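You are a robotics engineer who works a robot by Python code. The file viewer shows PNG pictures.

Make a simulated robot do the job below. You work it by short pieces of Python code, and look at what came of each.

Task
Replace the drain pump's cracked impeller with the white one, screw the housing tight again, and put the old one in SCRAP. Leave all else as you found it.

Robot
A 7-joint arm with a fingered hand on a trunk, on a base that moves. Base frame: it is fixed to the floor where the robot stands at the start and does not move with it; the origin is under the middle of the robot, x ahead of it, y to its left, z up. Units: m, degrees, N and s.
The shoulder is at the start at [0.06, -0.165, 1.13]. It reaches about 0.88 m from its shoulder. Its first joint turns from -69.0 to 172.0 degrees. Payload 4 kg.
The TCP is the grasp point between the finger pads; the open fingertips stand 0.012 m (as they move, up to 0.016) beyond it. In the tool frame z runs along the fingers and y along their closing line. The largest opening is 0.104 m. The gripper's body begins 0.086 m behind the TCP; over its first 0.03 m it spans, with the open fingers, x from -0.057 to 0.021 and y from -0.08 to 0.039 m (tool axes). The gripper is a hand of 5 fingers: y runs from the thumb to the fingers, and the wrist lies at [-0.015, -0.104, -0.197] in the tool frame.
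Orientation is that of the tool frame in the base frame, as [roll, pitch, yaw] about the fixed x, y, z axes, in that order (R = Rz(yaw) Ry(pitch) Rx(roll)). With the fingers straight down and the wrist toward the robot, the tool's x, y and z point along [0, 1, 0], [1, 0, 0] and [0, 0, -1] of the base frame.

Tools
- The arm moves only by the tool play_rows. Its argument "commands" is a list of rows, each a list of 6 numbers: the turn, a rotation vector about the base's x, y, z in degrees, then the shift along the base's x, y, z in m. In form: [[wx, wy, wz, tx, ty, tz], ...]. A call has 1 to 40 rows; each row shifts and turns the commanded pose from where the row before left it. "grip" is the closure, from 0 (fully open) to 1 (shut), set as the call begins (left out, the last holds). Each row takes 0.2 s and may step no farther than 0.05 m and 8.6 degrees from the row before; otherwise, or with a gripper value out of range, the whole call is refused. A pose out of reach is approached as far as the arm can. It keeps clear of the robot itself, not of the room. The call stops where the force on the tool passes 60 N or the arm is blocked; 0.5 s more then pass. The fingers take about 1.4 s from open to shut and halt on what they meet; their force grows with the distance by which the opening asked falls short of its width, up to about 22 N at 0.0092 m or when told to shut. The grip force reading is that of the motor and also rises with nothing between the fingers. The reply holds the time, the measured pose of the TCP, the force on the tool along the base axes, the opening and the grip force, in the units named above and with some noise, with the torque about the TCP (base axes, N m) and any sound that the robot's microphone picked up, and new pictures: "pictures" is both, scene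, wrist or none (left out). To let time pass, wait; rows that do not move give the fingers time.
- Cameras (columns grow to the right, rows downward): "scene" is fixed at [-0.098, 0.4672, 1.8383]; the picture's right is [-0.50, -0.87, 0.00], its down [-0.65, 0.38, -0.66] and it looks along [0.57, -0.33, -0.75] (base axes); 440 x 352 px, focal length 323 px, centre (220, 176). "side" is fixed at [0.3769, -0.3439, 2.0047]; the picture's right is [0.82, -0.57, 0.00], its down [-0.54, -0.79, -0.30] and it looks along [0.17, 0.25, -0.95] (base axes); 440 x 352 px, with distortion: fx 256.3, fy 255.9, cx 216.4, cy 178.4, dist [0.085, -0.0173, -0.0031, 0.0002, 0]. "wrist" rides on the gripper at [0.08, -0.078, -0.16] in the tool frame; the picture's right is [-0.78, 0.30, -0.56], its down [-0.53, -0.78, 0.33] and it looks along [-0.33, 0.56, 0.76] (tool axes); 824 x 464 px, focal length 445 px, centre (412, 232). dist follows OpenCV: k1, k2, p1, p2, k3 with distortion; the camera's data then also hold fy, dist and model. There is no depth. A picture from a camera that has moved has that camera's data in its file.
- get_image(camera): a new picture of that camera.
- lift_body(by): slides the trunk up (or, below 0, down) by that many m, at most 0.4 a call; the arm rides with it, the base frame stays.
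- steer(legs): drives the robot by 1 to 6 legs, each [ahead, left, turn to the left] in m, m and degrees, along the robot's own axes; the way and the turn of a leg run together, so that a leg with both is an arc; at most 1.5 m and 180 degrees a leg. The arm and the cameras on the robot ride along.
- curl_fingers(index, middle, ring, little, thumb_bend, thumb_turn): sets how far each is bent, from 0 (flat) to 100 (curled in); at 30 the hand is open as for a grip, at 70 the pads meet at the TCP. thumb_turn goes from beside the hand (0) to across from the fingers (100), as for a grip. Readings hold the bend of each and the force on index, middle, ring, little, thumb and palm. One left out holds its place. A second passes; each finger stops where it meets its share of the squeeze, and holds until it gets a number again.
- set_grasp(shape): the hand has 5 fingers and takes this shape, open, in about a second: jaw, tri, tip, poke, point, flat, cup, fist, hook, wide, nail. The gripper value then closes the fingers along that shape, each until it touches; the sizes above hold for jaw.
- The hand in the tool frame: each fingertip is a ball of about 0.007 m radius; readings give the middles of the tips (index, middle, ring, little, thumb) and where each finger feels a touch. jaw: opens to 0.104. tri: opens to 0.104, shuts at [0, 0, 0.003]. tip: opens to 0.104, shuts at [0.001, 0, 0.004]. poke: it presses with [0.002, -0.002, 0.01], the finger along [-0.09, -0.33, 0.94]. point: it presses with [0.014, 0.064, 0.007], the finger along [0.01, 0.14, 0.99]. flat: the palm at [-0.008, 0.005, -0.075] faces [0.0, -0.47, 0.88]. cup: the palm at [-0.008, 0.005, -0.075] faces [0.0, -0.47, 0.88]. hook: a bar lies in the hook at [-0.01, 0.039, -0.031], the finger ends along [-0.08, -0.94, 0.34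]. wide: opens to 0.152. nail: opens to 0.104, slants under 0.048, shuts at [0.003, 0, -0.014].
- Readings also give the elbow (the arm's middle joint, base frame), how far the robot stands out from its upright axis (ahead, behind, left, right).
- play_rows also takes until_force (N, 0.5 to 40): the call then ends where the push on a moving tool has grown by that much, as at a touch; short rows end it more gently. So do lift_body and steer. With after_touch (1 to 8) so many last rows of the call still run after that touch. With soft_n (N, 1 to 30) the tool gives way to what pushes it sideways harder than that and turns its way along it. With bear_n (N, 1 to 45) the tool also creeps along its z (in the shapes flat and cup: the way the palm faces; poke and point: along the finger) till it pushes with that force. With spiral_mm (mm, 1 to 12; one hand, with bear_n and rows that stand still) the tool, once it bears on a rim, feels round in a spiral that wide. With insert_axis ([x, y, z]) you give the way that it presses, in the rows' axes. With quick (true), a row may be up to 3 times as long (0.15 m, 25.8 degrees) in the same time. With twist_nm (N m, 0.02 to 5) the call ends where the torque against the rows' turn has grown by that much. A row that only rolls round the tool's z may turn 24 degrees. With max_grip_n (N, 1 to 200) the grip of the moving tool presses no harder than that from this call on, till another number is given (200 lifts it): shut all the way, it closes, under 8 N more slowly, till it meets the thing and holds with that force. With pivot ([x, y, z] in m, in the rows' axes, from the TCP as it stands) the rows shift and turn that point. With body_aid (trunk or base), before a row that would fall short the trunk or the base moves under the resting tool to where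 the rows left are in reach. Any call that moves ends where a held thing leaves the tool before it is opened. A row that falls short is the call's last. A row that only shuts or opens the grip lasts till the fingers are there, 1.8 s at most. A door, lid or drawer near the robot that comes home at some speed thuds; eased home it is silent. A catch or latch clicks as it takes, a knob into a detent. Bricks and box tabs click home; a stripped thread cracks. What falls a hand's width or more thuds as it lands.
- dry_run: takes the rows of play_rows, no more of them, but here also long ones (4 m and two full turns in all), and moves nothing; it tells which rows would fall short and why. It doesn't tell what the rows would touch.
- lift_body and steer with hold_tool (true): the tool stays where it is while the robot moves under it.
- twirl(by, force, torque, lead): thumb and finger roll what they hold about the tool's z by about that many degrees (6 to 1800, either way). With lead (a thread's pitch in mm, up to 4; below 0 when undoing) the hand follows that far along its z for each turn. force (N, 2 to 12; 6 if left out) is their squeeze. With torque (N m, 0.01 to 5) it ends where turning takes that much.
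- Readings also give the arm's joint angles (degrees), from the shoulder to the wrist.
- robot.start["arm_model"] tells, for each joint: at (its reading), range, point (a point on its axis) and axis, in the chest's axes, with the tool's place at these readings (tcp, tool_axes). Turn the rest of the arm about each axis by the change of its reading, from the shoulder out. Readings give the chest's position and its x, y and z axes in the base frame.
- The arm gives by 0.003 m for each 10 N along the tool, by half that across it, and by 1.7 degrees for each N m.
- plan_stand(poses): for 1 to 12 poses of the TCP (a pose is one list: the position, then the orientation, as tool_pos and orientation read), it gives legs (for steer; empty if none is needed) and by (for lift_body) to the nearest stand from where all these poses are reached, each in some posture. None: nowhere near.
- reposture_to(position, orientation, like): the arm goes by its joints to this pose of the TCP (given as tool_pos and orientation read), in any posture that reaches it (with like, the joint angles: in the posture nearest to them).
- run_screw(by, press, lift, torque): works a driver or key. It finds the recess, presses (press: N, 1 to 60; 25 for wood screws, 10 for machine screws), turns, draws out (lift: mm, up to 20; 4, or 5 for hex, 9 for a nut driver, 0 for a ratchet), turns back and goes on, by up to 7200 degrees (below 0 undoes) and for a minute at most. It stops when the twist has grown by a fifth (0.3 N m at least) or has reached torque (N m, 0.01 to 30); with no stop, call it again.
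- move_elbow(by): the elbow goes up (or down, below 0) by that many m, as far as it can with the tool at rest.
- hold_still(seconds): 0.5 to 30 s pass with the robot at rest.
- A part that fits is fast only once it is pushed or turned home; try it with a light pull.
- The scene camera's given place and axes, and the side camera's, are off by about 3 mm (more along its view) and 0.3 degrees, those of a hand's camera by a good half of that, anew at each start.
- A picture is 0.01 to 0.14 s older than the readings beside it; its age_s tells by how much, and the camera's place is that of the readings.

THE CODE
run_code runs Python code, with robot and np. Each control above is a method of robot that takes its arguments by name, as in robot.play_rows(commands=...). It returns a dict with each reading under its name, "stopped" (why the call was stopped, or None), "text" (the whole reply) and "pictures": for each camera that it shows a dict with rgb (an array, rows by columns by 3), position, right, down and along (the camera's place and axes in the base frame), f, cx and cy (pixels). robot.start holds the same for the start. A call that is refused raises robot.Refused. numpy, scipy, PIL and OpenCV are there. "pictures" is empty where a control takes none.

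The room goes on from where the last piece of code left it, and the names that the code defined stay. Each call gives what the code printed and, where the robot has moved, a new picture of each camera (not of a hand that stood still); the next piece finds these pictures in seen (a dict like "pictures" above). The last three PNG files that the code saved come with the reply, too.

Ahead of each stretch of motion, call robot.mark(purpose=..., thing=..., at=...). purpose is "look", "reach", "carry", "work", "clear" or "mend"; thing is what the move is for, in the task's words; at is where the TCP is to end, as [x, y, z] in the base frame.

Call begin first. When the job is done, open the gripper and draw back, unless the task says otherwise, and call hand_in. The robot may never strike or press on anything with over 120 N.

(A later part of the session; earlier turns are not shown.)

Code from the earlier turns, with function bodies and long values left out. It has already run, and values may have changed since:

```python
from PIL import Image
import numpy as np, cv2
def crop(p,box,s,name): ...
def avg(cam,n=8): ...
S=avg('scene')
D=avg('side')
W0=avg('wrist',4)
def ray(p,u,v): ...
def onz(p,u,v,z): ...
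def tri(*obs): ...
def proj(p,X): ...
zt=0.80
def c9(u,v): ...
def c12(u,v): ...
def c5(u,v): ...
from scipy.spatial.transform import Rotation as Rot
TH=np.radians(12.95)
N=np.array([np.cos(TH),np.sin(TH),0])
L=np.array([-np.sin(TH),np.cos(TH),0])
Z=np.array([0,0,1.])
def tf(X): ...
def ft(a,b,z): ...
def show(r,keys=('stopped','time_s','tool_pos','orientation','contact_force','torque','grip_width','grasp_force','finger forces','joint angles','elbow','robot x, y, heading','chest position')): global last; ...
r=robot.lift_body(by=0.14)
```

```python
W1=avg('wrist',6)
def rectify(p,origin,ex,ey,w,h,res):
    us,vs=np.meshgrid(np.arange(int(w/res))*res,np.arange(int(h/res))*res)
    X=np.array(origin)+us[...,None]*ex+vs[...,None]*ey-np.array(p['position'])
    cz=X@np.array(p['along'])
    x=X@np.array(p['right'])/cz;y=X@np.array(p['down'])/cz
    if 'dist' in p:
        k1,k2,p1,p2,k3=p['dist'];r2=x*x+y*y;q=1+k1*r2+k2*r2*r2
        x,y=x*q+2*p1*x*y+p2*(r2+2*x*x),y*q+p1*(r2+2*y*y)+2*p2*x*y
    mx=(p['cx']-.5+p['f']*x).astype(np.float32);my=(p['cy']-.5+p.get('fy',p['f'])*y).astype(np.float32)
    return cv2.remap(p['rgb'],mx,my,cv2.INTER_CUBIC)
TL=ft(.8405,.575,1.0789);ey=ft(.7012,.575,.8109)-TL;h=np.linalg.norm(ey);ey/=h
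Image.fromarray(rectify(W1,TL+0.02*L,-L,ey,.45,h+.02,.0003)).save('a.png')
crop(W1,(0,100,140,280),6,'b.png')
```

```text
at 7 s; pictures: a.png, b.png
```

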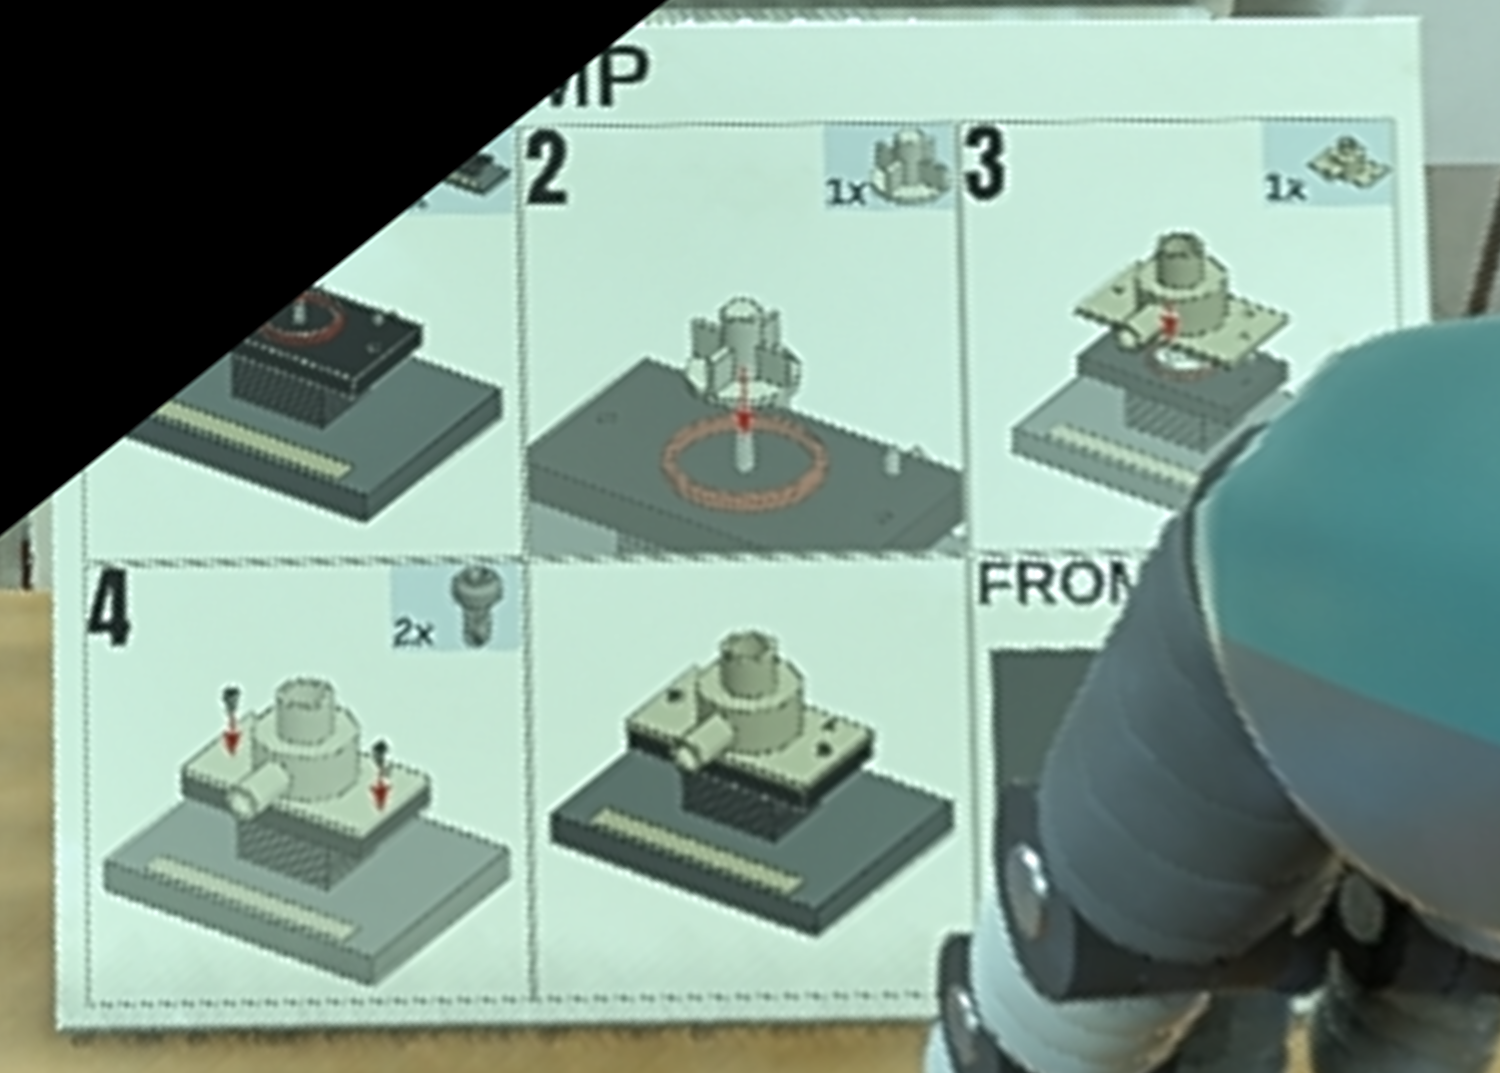

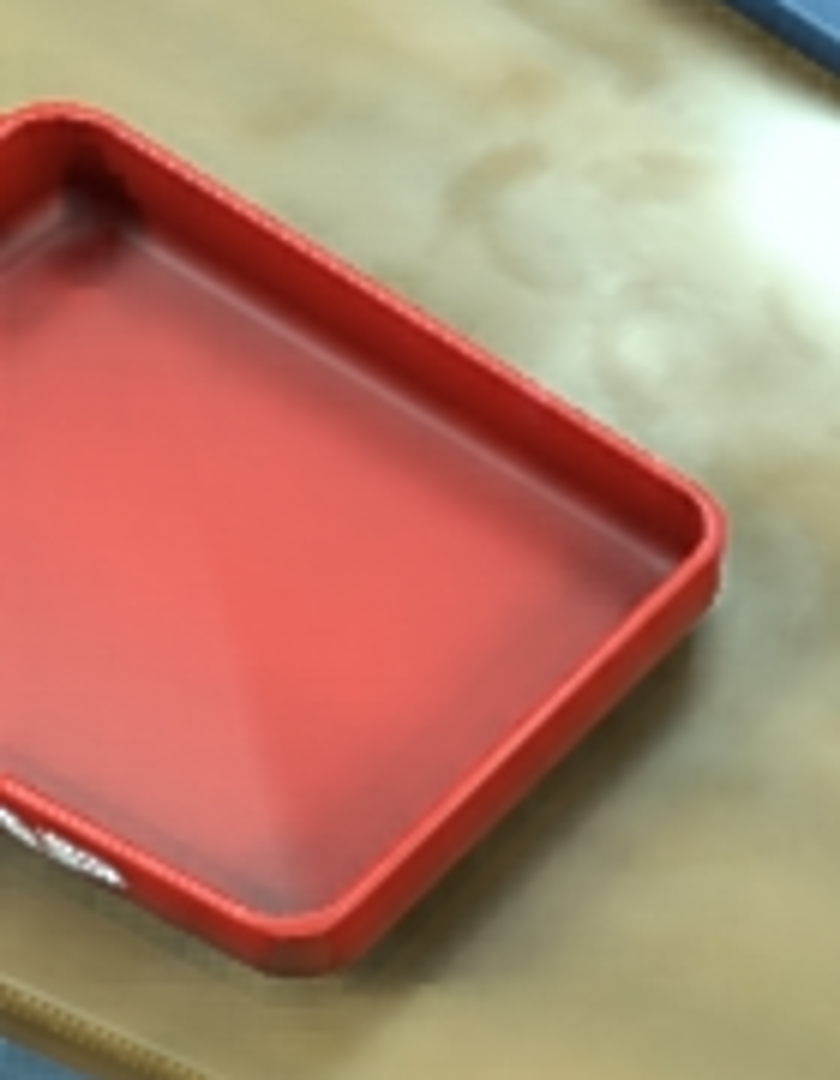

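```python
def Rof(r): return Rot.from_euler('xyz',r['orientation'],degrees=True)
def Rdown(yaw): return Rot.from_euler('xyz',[180,0,90+yaw],degrees=True)
def rows_path(p0,R0,pts,R1=None,step=0.035,astep=7,ease=True,nmin=1):
    # smooth path through waypoints pts (last is the goal); rotation spread on the whole way
    P=np.vstack([p0]+[np.array(p,float) for p in pts])
    for _ in range(3 if len(P)>2 else 0):
        Q=[P[0]]
        for i in range(len(P)-1):
            if i>0: Q.append(.75*P[i]+.25*P[i+1])
            if i<len(P)-2: Q.append(.25*P[i]+.75*P[i+1])
        Q.append(P[-1]);P=np.array(Q)
    s=np.r_[0,np.cumsum(np.linalg.norm(np.diff(P,axis=0),axis=1))]
    w=np.zeros(3) if R1 is None else (R1*R0.inv()).as_rotvec(degrees=True)
    n=int(max(nmin,np.ceil(s[-1]/step),np.ceil(np.linalg.norm(w)/astep)))
    wt=np.ones(n)
    if ease and n>=2:
        wt=np.r_[0.45,np.ones(n-1),0.55,0.2] if n>=3 else np.r_[.6,1,.6]
    u=np.r_[0,np.cumsum(wt)/wt.sum()]
    X=np.array([np.interp(u*s[-1],s,P[:,k]) for k in range(3)]).T if s[-1]>1e-9 else np.tile(P[0],(len(u),1))
    return [list(map(float,np.r_[w*(u[i+1]-u[i]),X[i+1]-X[i]])) for i in range(len(u)-1)]
def plan(pts,R1=None,**k):
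    return rows_path(np.array(last['tool_pos']),Rof(last),pts,R1,**k)
def play(rows,**k):
    r=robot.play_rows(commands=rows,**k); show(r); return r
Y0=12.95
print(robot.dry_run(commands=plan([ft(.62,.75,1.15),ft(.83,.75,1.12),ft(.833,.749,1.0)],Rdown(Y0)))['text'])
rows=plan([ft(.62,.75,1.15)],Rdown(Y0))
r=play(rows)
W2=avg('wrist',6)
Image.fromarray(W2['rgb']).resize((1648,928),Image.BICUBIC).save('a.png')
```

```text
would fall short: row 16, 17, 18, 19, 20, 21, 22 (row 16: joint 1, 2 at its end (1 is at the shoulder); short by 0.025 m and 0.0 degrees; another posture of the arm reaches the last pose; with body_aid the robot looks for a place from which the rows are in reach)
fingertips at the last pose, as now bent (base frame): [[0.698, 0.936, 0.998], [0.703, 0.92, 0.997], [0.707, 0.903, 1.001], [0.708, 0.888, 1.019], [0.585, 0.904, 0.998]]
stopped None
time_s 11.4
tool_pos [0.4332, 0.8692, 1.1506]
orientation [-180.0, -0.1, 103.0]
contact_force [0.9, 0.1, -0.2]
torque [-0.02, -0.01, -0.01]
grip_width 0.1037
grasp_force 0.1
finger forces [0.1, 0.0, 0.1, 0.1, 0.0, 0.1]
joint angles [-52.7, 140.9, 54.1, 103.9, 80.4, -55.0, 67.3]
elbow [0.1821, 0.5606, 1.4251]
robot x, y, heading [-0.1748, 0.8535, 12.4]
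chest position [-0.1716, 0.8557, 1.269]
* joints allow a turn about the tool's z of [30.0, -100.0]
table frame [0.617  0.75   1.1506]
at 11 s; pictures: scene, wrist, side, a.png
```

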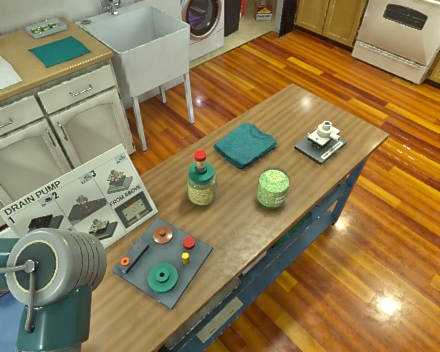

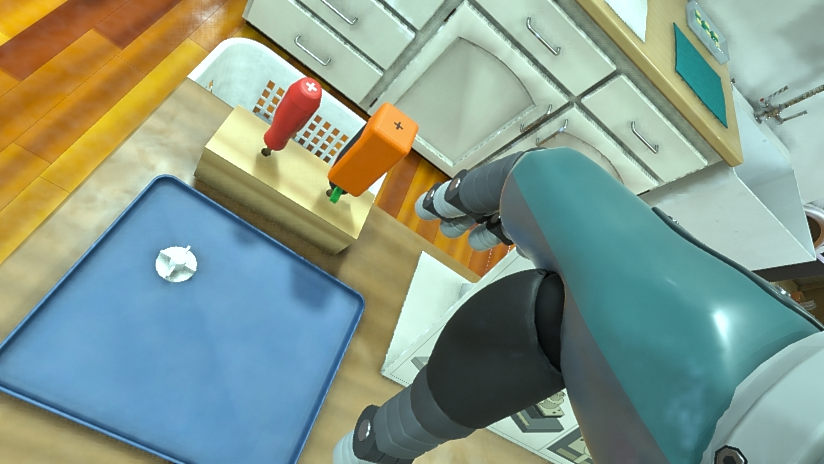

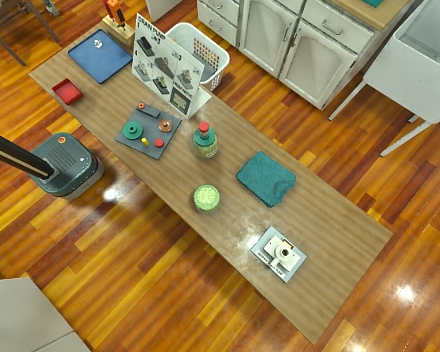

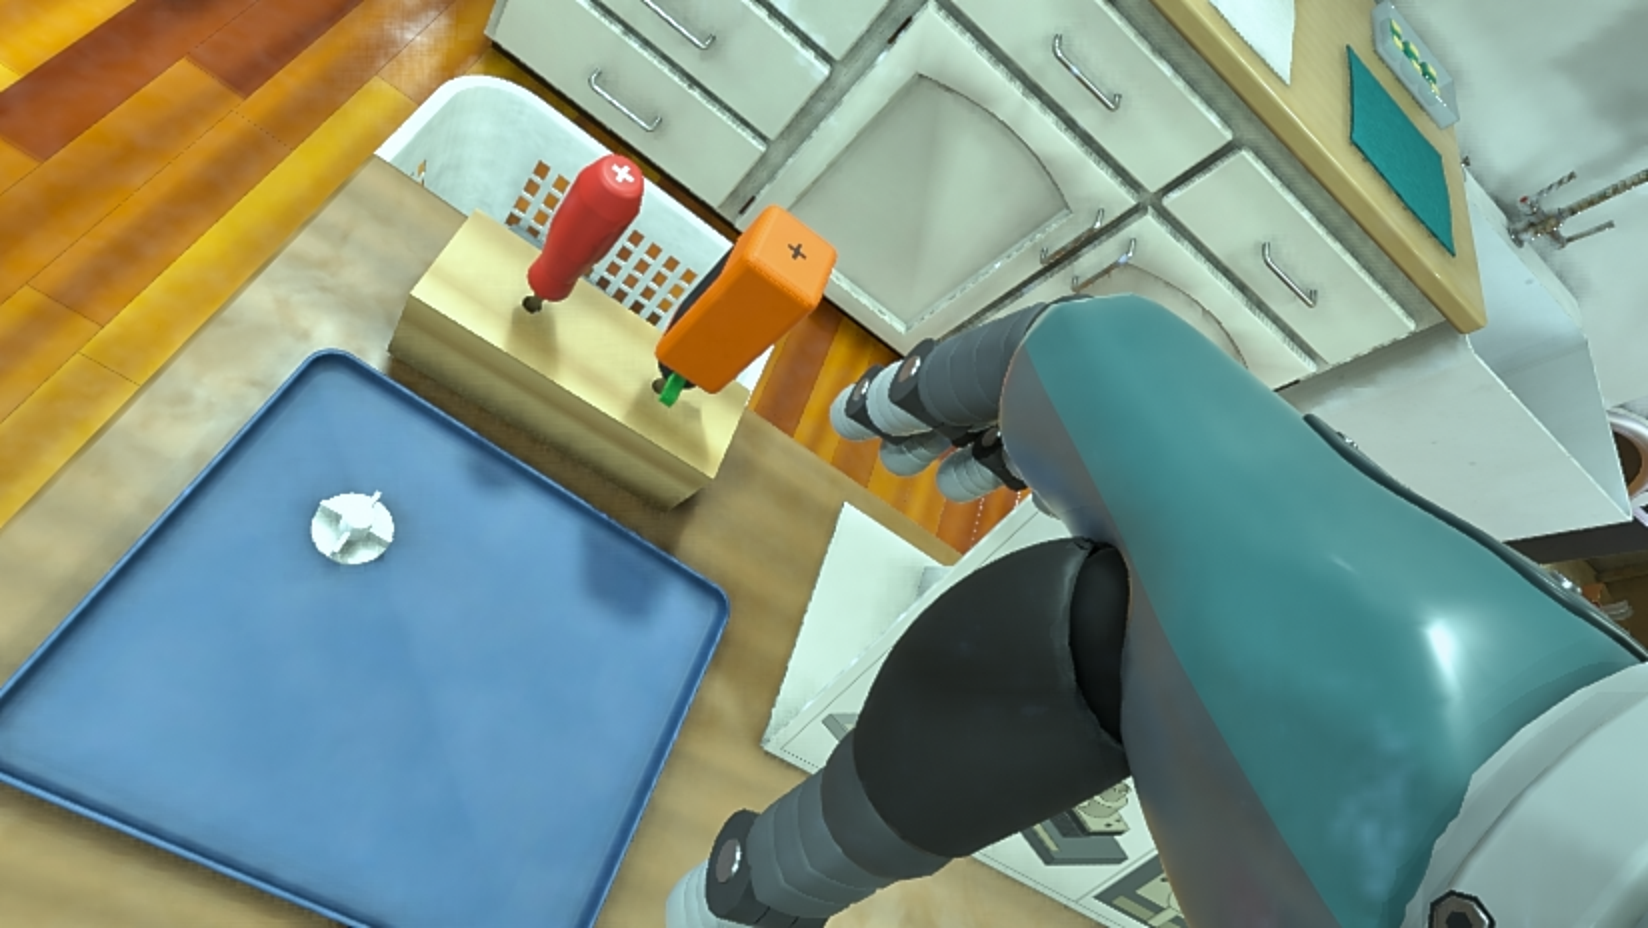

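```python
crop(W2,(300,90,440,230),8,'a.png')
crop(W2,(140,230,215,300),14,'b.png')
def cz(box,s): return lambda u,v:(box[0]+u/s,box[1]+v/s)
# pixel convention: continuous coords with centre (cx,cy)
c15=cz((80,0),15)
for n,(a,b) in dict(top=((488,22),(797/2,251/2)),green=((570,398),(667/2,399/2)),hole=((668,452),(659/2,386/2)),hole2=((503,318),(532/2,304/2)),rackFL=((332,295),(410/2,292/2)),rackFR=((708,582),(713/2,479/2)),imp=((268,655),(358/2,524/2))).items():
    X,e=tri((D,*c15(*a)),(W2,*b));print(n,tf(X),e)
```

```text
top [0.8374 0.7568 1.0261] [0.0007, 0.0007]
green [0.8104 0.7553 0.9085] [0.0006, 0.0006]
hole [0.8389 0.7557 0.8697] [0.0012, 0.0012]
hole2 [0.8369 0.8397 0.8709] [0.0006, 0.0006]
rackFL [0.8014 0.8915 0.8699] [0.0005, 0.0005]
rackFR [0.8072 0.7018 0.8706] [0.0011, 0.0011]
imp [0.7001 0.8483 0.8146] [0.0006, 0.0006]
at 11 s; pictures: a.png, b.png
```

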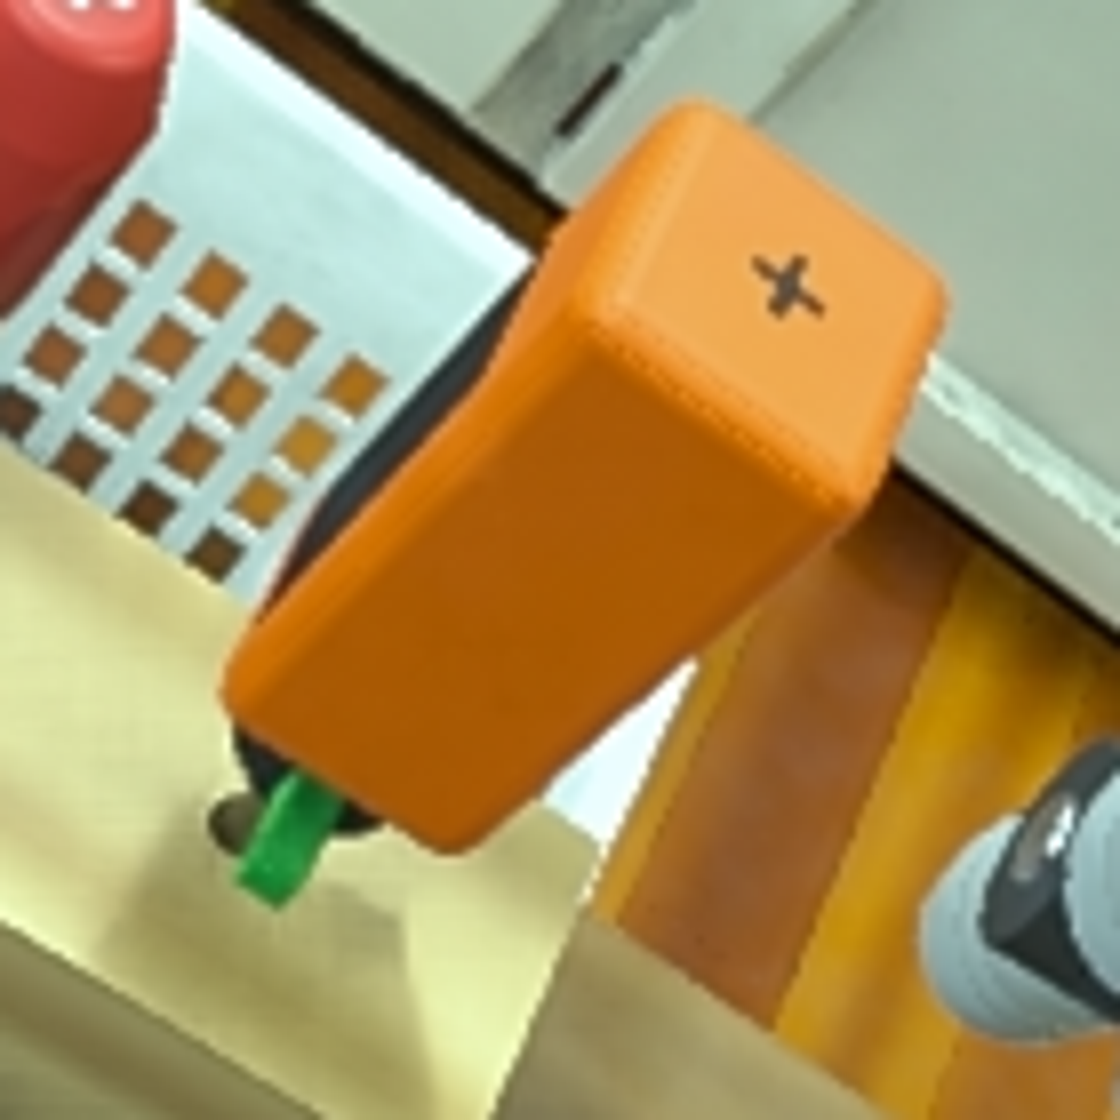

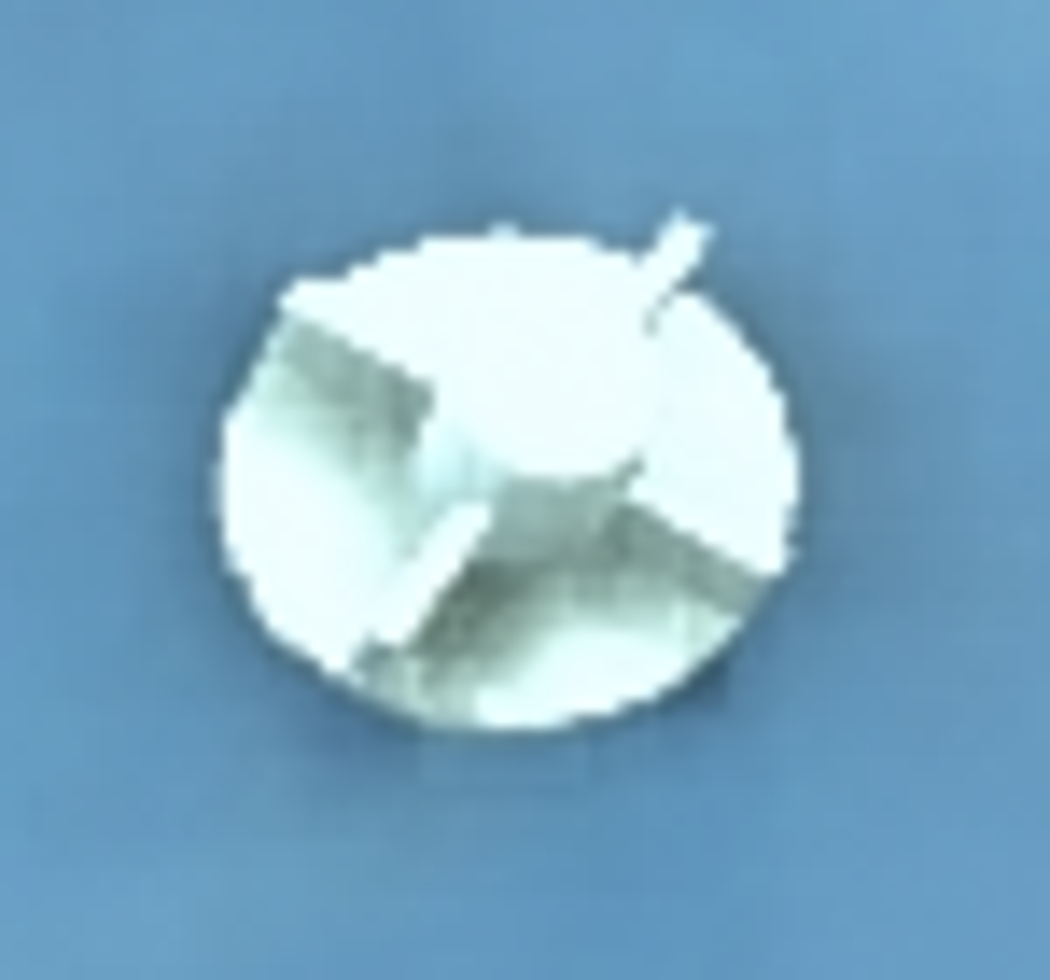

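```python
from scipy.optimize import least_squares
AM=robot.start['arm_model']
q0=np.array(AM['at']);PT=np.array(AM['point']);AX=np.array(AM['axis']);AX/=np.linalg.norm(AX,axis=1)[:,None]
RNG=np.array(AM['range'])
TA=np.array(AM['tool_axes']).T
def fk(q):
    R=np.eye(3);t=np.zeros(3);pts=[]
    for i in range(7):
        pts.append(R@PT[i]+t)
        Ri=Rot.from_rotvec(AX[i]*np.radians(q[i]-q0[i])).as_matrix()
        t=t+R@(PT[i]-Ri@PT[i]);R=R@Ri
    return R@np.array(AM['tcp'])+t,R@TA,np.array(pts)
def chest(r): return np.array(r['chest position']),np.array(r['chest axes']).T
c,C=chest(last)
p,R,pts=fk(last['joint angles']);print(c+C@p,last['tool_pos'],c+C@pts[3],last['elbow'])
def ik_family(p,R,c,C,n=40,seed=0):
    pc=C.T@(p-c);Rc=C.T@R.as_matrix();rng=np.random.default_rng(seed);out=[]
    for k in range(n):
        qs=rng.uniform(RNG[:,0],RNG[:,1]) if k%2 else np.clip(np.array(last['joint angles'])+rng.normal(0,35,7),RNG[:,0]+1,RNG[:,1]-1)
        def f(q):
            a,B,_=fk(q);return np.r_[(a-pc)*1000,Rot.from_matrix(B@Rc.T).as_rotvec(degrees=True)*3]
        s=least_squares(f,qs,bounds=(RNG[:,0],RNG[:,1]),max_nfev=60)
        if s.cost<.5: out.append((s.x,tf(c+C@fk(s.x)[2][3])))
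    return sorted(out,key=lambda o:o[1][2])
for q,e in ik_family(ft(.838,.759,.975),Rdown(Y0),c,C): print(q.round(0),e)
print(robot.dry_run(commands=plan([ft(.838,.759,1.06)],Rdown(Y0)))['text'])
print(robot.dry_run(commands=plan([ft(.80,.759,1.10),ft(.838,.759,1.08),ft(.838,.759,.975)],Rdown(Y0)))['text'])
print(tf(c))
```

```text
[0.4328 0.874  1.1511] [0.4332, 0.8692, 1.1506] [0.1845 0.563  1.4255] [0.1821, 0.5606, 1.4251]
[  73.    0.  -23.   18. -162.   53. -172.] [0.4136 0.7148 1.189 ]
[ 74.  -0. -23.  16.  18. -53.   8.] [0.4148 0.7174 1.1942]
[  77.    3.  -57.   16. -132.   50. -167.] [0.4169 0.7052 1.2042]
[  78.    4.  -64.   16. -126.   49. -166.] [0.4174 0.7035 1.2071]
[ 78.   4. -65.  16.  55. -49.  14.] [0.4175 0.7034 1.2076]
[  79.    5.  -74.   18. -117.   48. -164.] [0.4178 0.6981 1.2105]
[ 83.   4. -97.  16.  86. -45.  16.] [0.4198 0.7011 1.2223]
[ 83. -11. 102.  16.  84.  43. 172.] [0.4174 0.7549 1.2247]
[  88.   -8.  147.   16. -144.  -38.   -3.] [0.4206 0.7431 1.2418]
would fall short: row 4, 5, 6, 7, 8, 9 (row 4: joint 1, 2 at its end (1 is at the shoulder); short by 0.03 m and 0.0 degrees; another posture of the arm reaches the last pose; with body_aid the robot looks for a place from which the rows are in reach)
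fingertips at the last pose, as now bent (base frame): [[0.703, 0.948, 1.057], [0.707, 0.931, 1.056], [0.711, 0.915, 1.06], [0.712, 0.9, 1.079], [0.59, 0.916, 1.058]]
would fall short: row 4, 5, 6, 7, 8, 9, 10, 11 (row 4: joint 1, 2 at its end (1 is at the shoulder); short by 0.029 m and 0.0 degrees; another posture of the arm reaches the last pose; with body_aid the robot looks for a place from which the rows are in reach)
fingertips at the last pose, as now bent (base frame): [[0.703, 0.948, 0.972], [0.708, 0.931, 0.971], [0.711, 0.915, 0.975], [0.713, 0.9, 0.994], [0.59, 0.916, 0.973]]
[0.0245 0.8724 1.269 ]
at 11 s; pictures: scene, wrist, side
```

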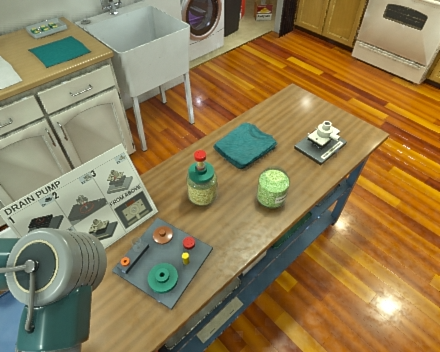

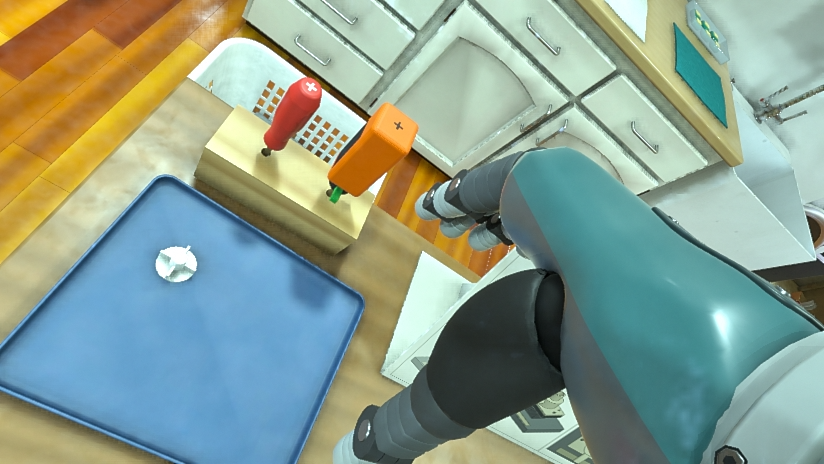

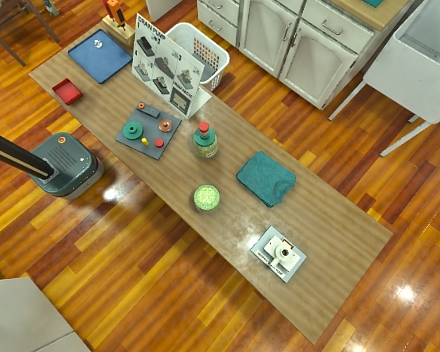

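```python
c2=c+0.035*N
qn=np.array(last['joint angles'])
fam=ik_family(ft(.79,.759,1.14),Rdown(Y0),c2,C,n=60)
for q,e in fam:
    if abs(q[6])>100 : continue
    tr=[];el=[];tl=[]
    for u in np.linspace(0,1,21):
        p,R,pts=fk(qn+(q-qn)*u);tr.append(tf(c2+C@p));el.append(tf(c2+C@pts[3]));tl.append(np.degrees(np.arccos(-(C@R)[2,2])))
    tr=np.array(tr);print(q.round(0),e.round(2),'tcp min',tr.min(0).round(2),'max',tr.max(0).round(2),'tilt',round(max(tl)))
Image.fromarray(rectify(W2,ft(.8374+.035,.7568+.035,1.0261),-L,-N,.07,.07,.0001)).save('a.png')
Image.fromarray(rectify(W2,ft(.819,.7568+.05,1.04),-L,-Z,.1,.18,.0002)).save('b.png')
```

```text
code10:9: RuntimeWarning: invalid value encountered in arccos
  p,R,pts=fk(qn+(q-qn)*u);tr.append(tf(c2+C@p));el.append(tf(c2+C@pts[3]));tl.append(np.degrees(np.arccos(-(C@R)[2,2])))
Traceback (most recent call last):
  File "code10", line 10, in <module>
    tr=np.array(tr);print(q.round(0),e.round(2),'tcp min',tr.min(0).round(2),'max',tr.max(0).round(2),'tilt',round(max(tl)))
                                                                                                             ~~~~~^^^^^^^^^
ValueError: cannot convert float NaN to integer
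at 11 s; pictures: none, as the robot has not moved
```

```python
TA=Rot.from_matrix(TA).as_matrix()
for q,e in fam:
    if abs(q[6])>100 : continue
    tr=[];el=[];tl=[]
    for u in np.linspace(0,1,21):
        p,R,pts=fk(qn+(q-qn)*u);tr.append(tf(c2+C@p));el.append(tf(c2+C@pts[3]));tl.append(np.degrees(np.arccos(np.clip(-(C@R)[2,2],-1,1))))
    tr=np.array(tr);print(q.round(0),e.round(2),'tcp min',tr.min(0).round(2),'max',tr.max(0).round(2),'tilt',round(max(tl)))
Image.fromarray(rectify(W2,ft(.8374+.035,.7568+.035,1.0261),-L,-N,.07,.07,.0001)).save('a.png')
Image.fromarray(rectify(W2,ft(.819,.7568+.05,1.04),-L,-Z,.1,.18,.0002)).save('b.png')
```

```text
[ 65.  -5.  -0.  67.  -4. -94.   1.] [0.43 0.73 1.14] tcp min [0.53 0.2  0.98] max [0.79 0.76 1.3 ] tilt 23
[ 67. -16.  19.  67. -23. -91. -11.] [0.43 0.8  1.16] tcp min [0.5  0.15 0.97] max [0.79 0.76 1.34] tilt 30
[ 68.  10. -25.  67.  21. -92.  17.] [0.43 0.65 1.16] tcp min [0.55 0.24 1.  ] max [0.79 0.76 1.27] tilt 17
[ 69.  13. -30.  66.  26. -91.  20.] [0.44 0.64 1.17] tcp min [0.55 0.25 1.  ] max [0.79 0.76 1.26] tilt 16
[ 70. -22.  31.  67. -33. -88. -17.] [0.42 0.83 1.17] tcp min [0.48 0.13 0.97] max [0.79 0.76 1.36] tilt 35
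[ 76.  21. -48.  67.  42. -84.  30.] [0.43 0.6  1.2 ] tcp min [0.56 0.27 1.01] max [0.79 0.76 1.25] tilt 18
[ 76.  21. -48.  67.  42. -84.  30.] [0.43 0.6  1.2 ] tcp min [0.56 0.27 1.01] max [0.79 0.76 1.25] tilt 18
[ 94.  28. -85.  67.  67. -69.  41.] [0.42 0.56 1.29] tcp min [0.57 0.31 1.  ] max [0.79 0.76 1.23] tilt 28
[ 104.   28. -104.   67.   80.  -60.   44.] [0.42 0.57 1.34] tcp min [0.57 0.32 0.99] max [0.79 0.76 1.22] tilt 34
[ 109.   26. -113.   67.   86.  -55.   45.] [0.41 0.57 1.36] tcp min [0.57 0.33 0.98] max [0.79 0.76 1.22] tilt 37
[ 122.   17. -141.   67.  111.  -40.   41.] [0.4  0.62 1.43] tcp min [0.57 0.36 0.96] max [0.79 0.79 1.2 ] tilt 50
[ 122.   17. -142.   67.  112.  -39.   41.] [0.4  0.62 1.43] tcp min [0.56 0.36 0.95] max [0.79 0.79 1.2 ] tilt 51
at 11 s; pictures: a.png, b.png
```

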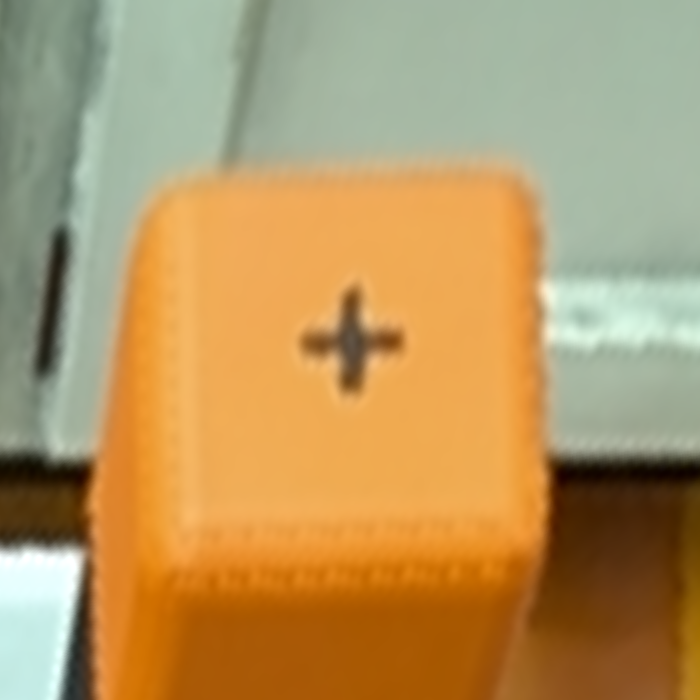

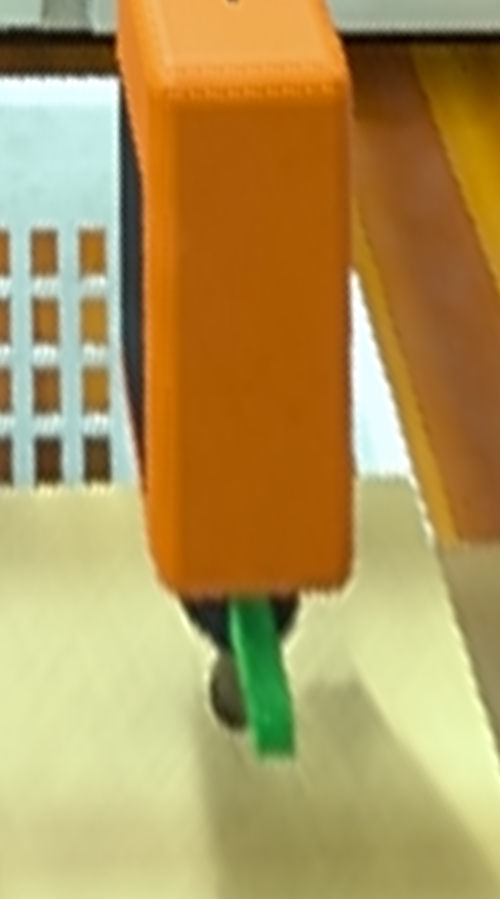

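```python
YD=14.7
tgt=ft(.72,.759,1.17)
fam=ik_family(tgt,Rdown(YD),c,C,n=60)
fam=[(q,e) for q,e in fam if abs(q[6])<100 and q[0]>0]
for q,e in fam: print(q.round(0),e.round(2))
q=min(fam,key=lambda o:abs(o[0][2]+50))[0];print(q)
try:
    r=robot.reposture_to(position=list(map(float,tgt)),orientation=[180,0,90+YD],like=list(map(float,q)));show(r)
except robot.Refused as e: print('refused',e)
```

```text
[  64.   -3.   -2.   76.   -1. -103.    1.] [0.4  0.73 1.14]
[  66.    9.  -18.   76.   18. -101.   14.] [0.4  0.66 1.15]
[  66.  -18.   18.   76.  -23. -100.  -14.] [0.39 0.81 1.15]
[  66.  -18.   19.   76.  -23. -100.  -15.] [0.39 0.81 1.15]
[  67.   12.  -23.   76.   23. -100.   18.] [0.4  0.64 1.15]
[ 75.  24. -45.  76.  43. -91.  31.] [0.39 0.58 1.2 ]
[ 78.  26. -50.  76.  46. -89.  33.] [0.39 0.57 1.21]
[ 93.  33. -77.  76.  64. -76.  42.] [0.38 0.54 1.29]
[103.  33. -94.  76.  75. -68.  45.] [0.37 0.54 1.33]
[ 116.   30. -115.   76.   88.  -56.   47.] [0.36 0.55 1.39]
[ 126.   24. -136.   76.  104.  -44.   45.] [0.35 0.59 1.44]
[ 131.   18. -147.   76.  116.  -37.   41.] [0.34 0.61 1.47]
[ 77.5743  25.7813 -49.5471  76.46    46.311  -89.4258  32.5563]
stopped None
time_s 16.4
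tool_pos [0.5314, 0.9008, 1.17]
orientation [-179.8, -0.1, 104.6]
contact_force [0.6, 0.3, 0.3]
torque [0.01, 0.02, -0.01]
grip_width 0.1037
grasp_force 0.0
finger forces [0.0, 0.0, 0.0, 0.0, 0.0, 0.1]
joint angles [77.0, 24.5, -47.5, 76.2, 44.7, -90.9, 31.9]
elbow [0.2508, 0.6512, 1.2083]
robot x, y, heading [-0.1748, 0.8535, 12.4]
chest position [-0.1714, 0.8565, 1.2678]
table frame [0.7198 0.7588 1.17  ]
at 16 s; pictures: scene, wrist, side
```

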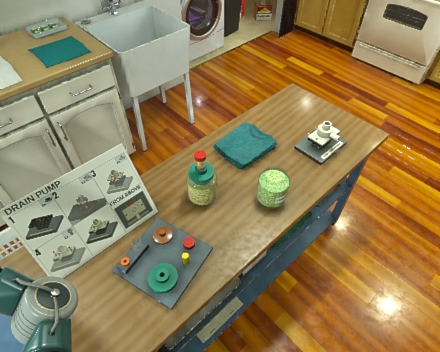

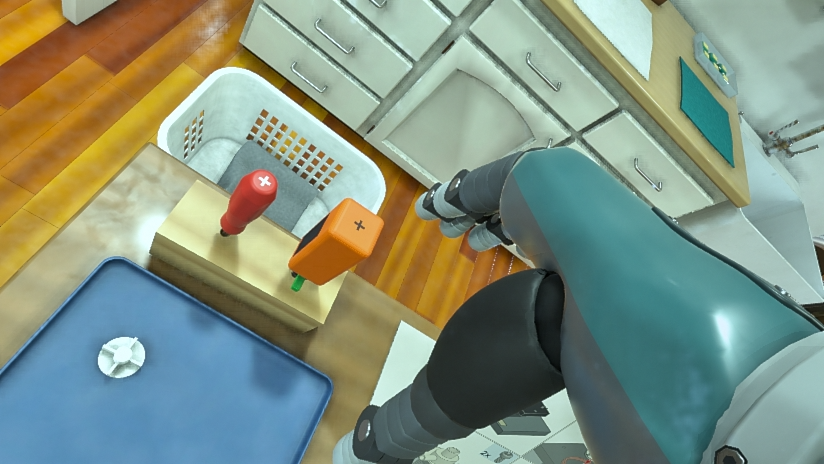

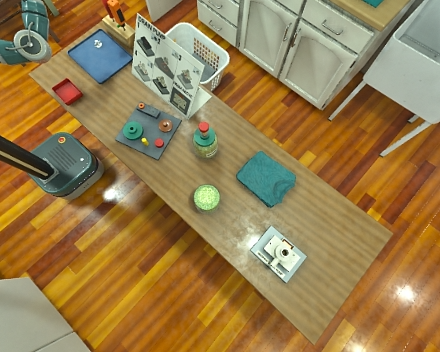

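```python
W3=avg('wrist',6)
crop(W3,(270,180,400,310),8,'a.png')
crop(W3,(85,320,160,395),14,'b.png')
def dark_centroid(p,u,v,r=6,chan=0):
    im=p['rgb'][int(v)-r:int(v)+r+1,int(u)-r:int(u)+r+1,chan].astype(float)
    w=np.clip(np.percentile(im,70)-im-12,0,None)
    yy,xx=np.mgrid[int(v)-r:int(v)+r+1,int(u)-r:int(u)+r+1]
    return (w*xx).sum()/w.sum()+.5,(w*yy).sum()/w.sum()+.5
a=dark_centroid(W2,398,125);b=dark_centroid(W3,360,225,7);print(a,b)
X,e=tri((W2,*a),(W3,*b));print(tf(X),e)
X,e=tri((W2,*a),(W3,*b),(D,*c15(488,22)));print(tf(X),e)
print(robot.dry_run(commands=plan([ft(.838,.759,1.10),ft(.838,.759,.975)],Rdown(YD)))['text'])
for k,v in [('lower shelf',((W0,0,279),(W0,335,360)))]:
    for z in (.15,.25,.35,.45,.55): print(z,[tf(onz(p,u,v,z)) for p,u,v in v] if False else [tf(onz(W0,0,279,z)),tf(onz(W0,335,360,z)),tf(onz(S,240,309,z))])
```

```text
(np.float64(398.4859649122807), np.float64(125.8985380116959)) (np.float64(359.51929260450163), np.float64(225.4238344051447))
[0.8394 0.7562 1.0249] [0.0002, 0.0002]
[0.8376 0.7566 1.0263] [0.0002, 0.0007, 0.0009]
every row is in reach
fingertips at the last pose, as now bent (base frame): [[0.701, 0.948, 0.972], [0.707, 0.932, 0.971], [0.711, 0.916, 0.975], [0.713, 0.901, 0.994], [0.59, 0.913, 0.973]]
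0.15 [array([ 0.346 , -0.1341,  0.15  ]), array([ 0.3471, -0.8069,  0.15  ]), array([0.3612, 0.0105, 0.15  ])]
0.25 [array([ 0.3256, -0.1552,  0.25  ]), array([ 0.3266, -0.7643,  0.25  ]), array([0.3404, 0.0381, 0.25  ])]
0.35 [array([ 0.3052, -0.1763,  0.35  ]), array([ 0.3061, -0.7217,  0.35  ]), array([0.3195, 0.0658, 0.35  ])]
0.45 [array([ 0.2848, -0.1974,  0.45  ]), array([ 0.2856, -0.6791,  0.45  ]), array([0.2987, 0.0934, 0.45  ])]
0.55 [array([ 0.2645, -0.2185,  0.55  ]), array([ 0.2651, -0.6365,  0.55  ]), array([0.2778, 0.1211, 0.55  ])]
at 16 s; pictures: scene, wrist, side, a.png, b.png
```

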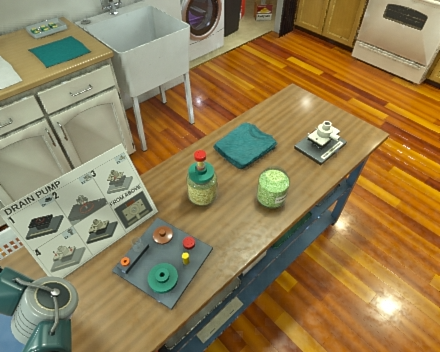

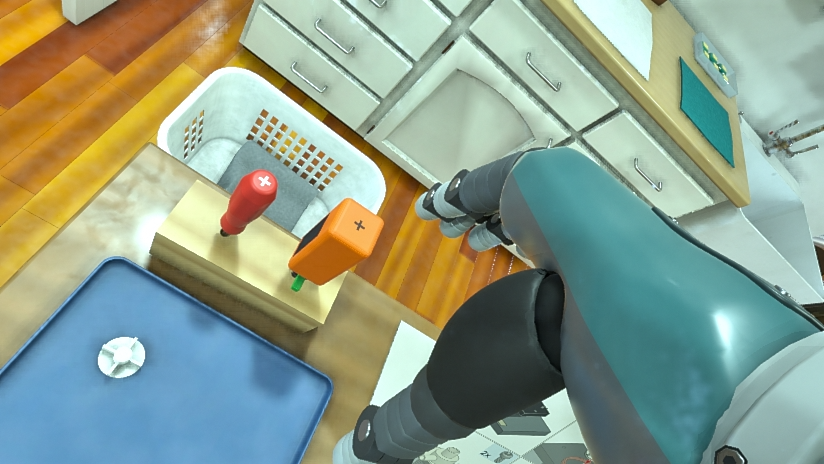

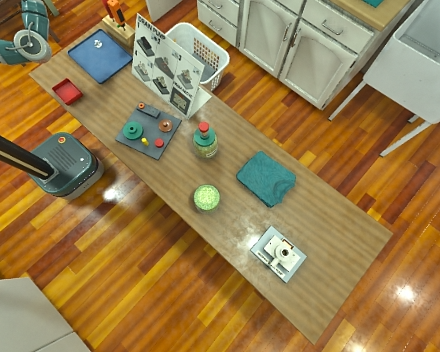

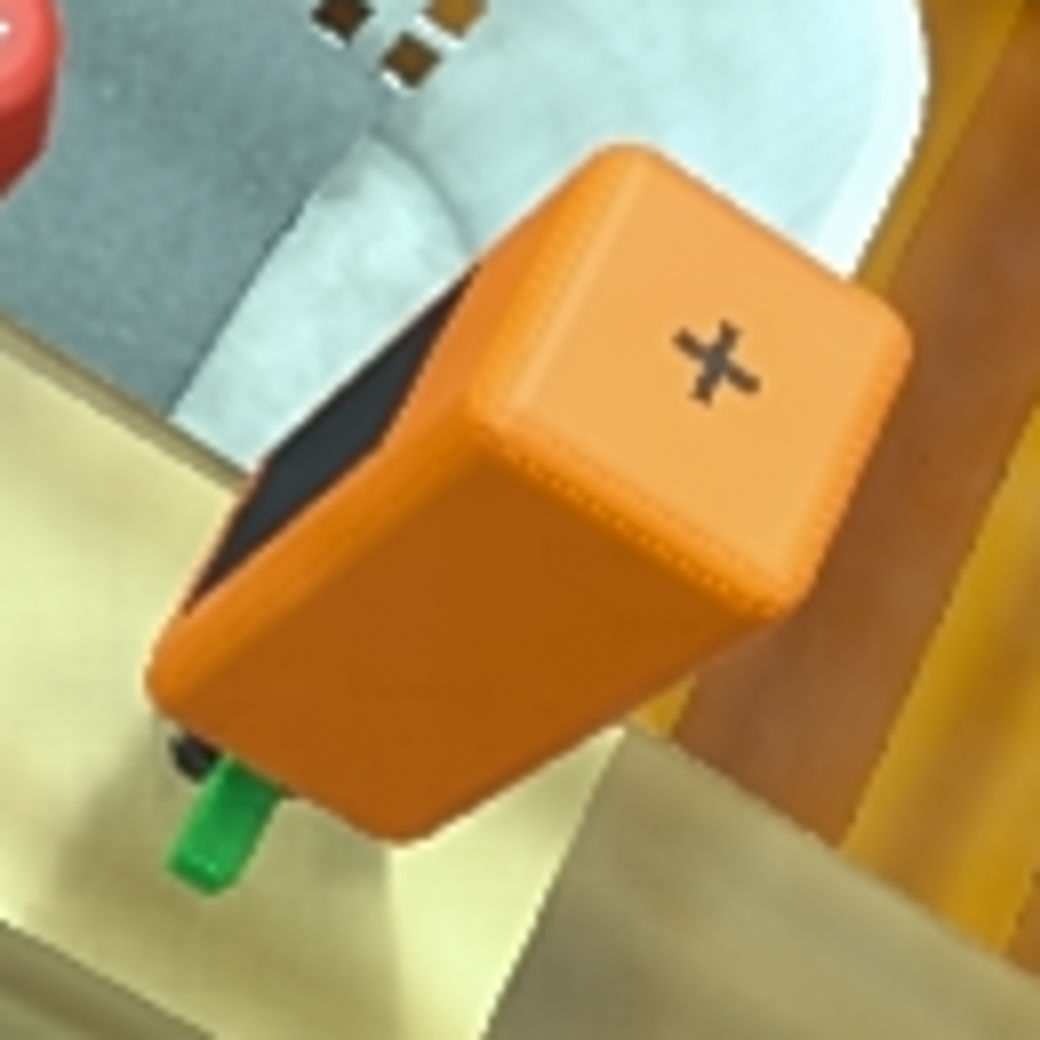

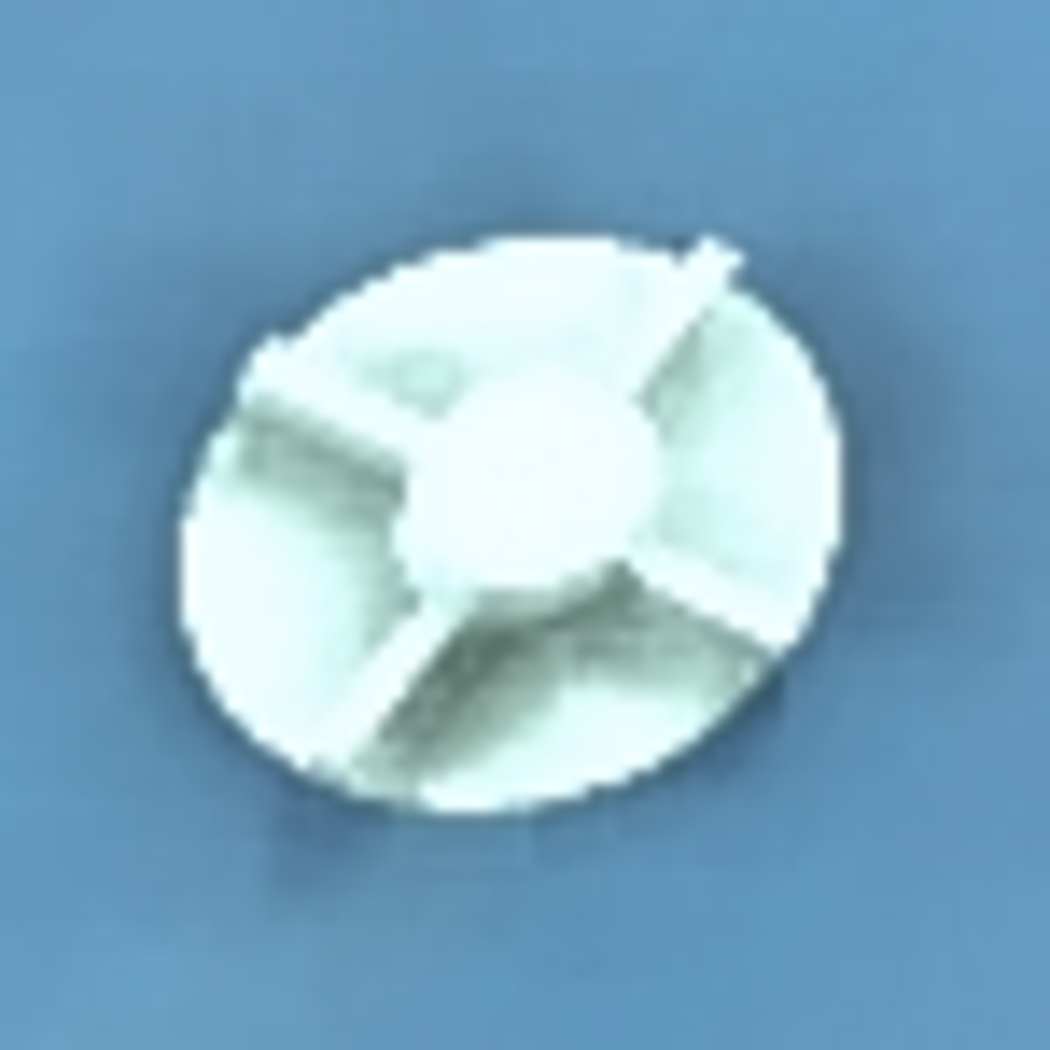

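```python
def toolcam(p,r):
    R=Rof(r).as_matrix();t=np.array(r['tool_pos'])
    q=dict(p);q['position']=R.T@(np.array(p['position'])-t)
    for k in ('right','down','along'): q[k]=R.T@np.array(p[k])
    return q
WT=toolcam(W3,last);print({k:v for k,v in WT.items() if k!='rgb'})
print(toolcam(W0,robot.start)['position'],toolcam(W0,robot.start)['along'])
for t in last['fingertips']: print(proj(WT,t))
im=rectify(WT,np.array([0,-.1,-.14]),np.array([0,1.,0]),np.array([0,0,1.]),.2,.18,.0002).copy()
for y in np.arange(-.1,.1,.02): cv2.line(im,(int((y+.1)/.0002),0),(int((y+.1)/.0002),900),(255,255,0) if abs(y)>1e-6 else (255,0,0),1)
for z in np.arange(-.14,.04,.02): cv2.line(im,(0,int((z+.14)/.0002)),(1000,int((z+.14)/.0002)),(255,255,0) if abs(z)>1e-6 else (255,0,0),1)
Image.fromarray(im).save('a.png')
```

```text
{'position': array([ 0.08  , -0.0777, -0.1606]), 'right': array([-0.7772,  0.296 , -0.5554]), 'down': array([-0.5342, -0.7767,  0.3336]), 'along': array([-0.3326,  0.5559,  0.7619]), 'f': 444.9, 'cx': 412.0, 'cy': 232.0, 'age_s': 0.099}
[ 0.0794 -0.0773 -0.1614] [-0.3328  0.5568  0.7611]
[424.8162 209.6275]
[450.5956 227.3911]
[479.1541 242.6298]
[525.7475 248.078 ]
[349.2489 458.8789]
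at 16 s; pictures: a.png
```

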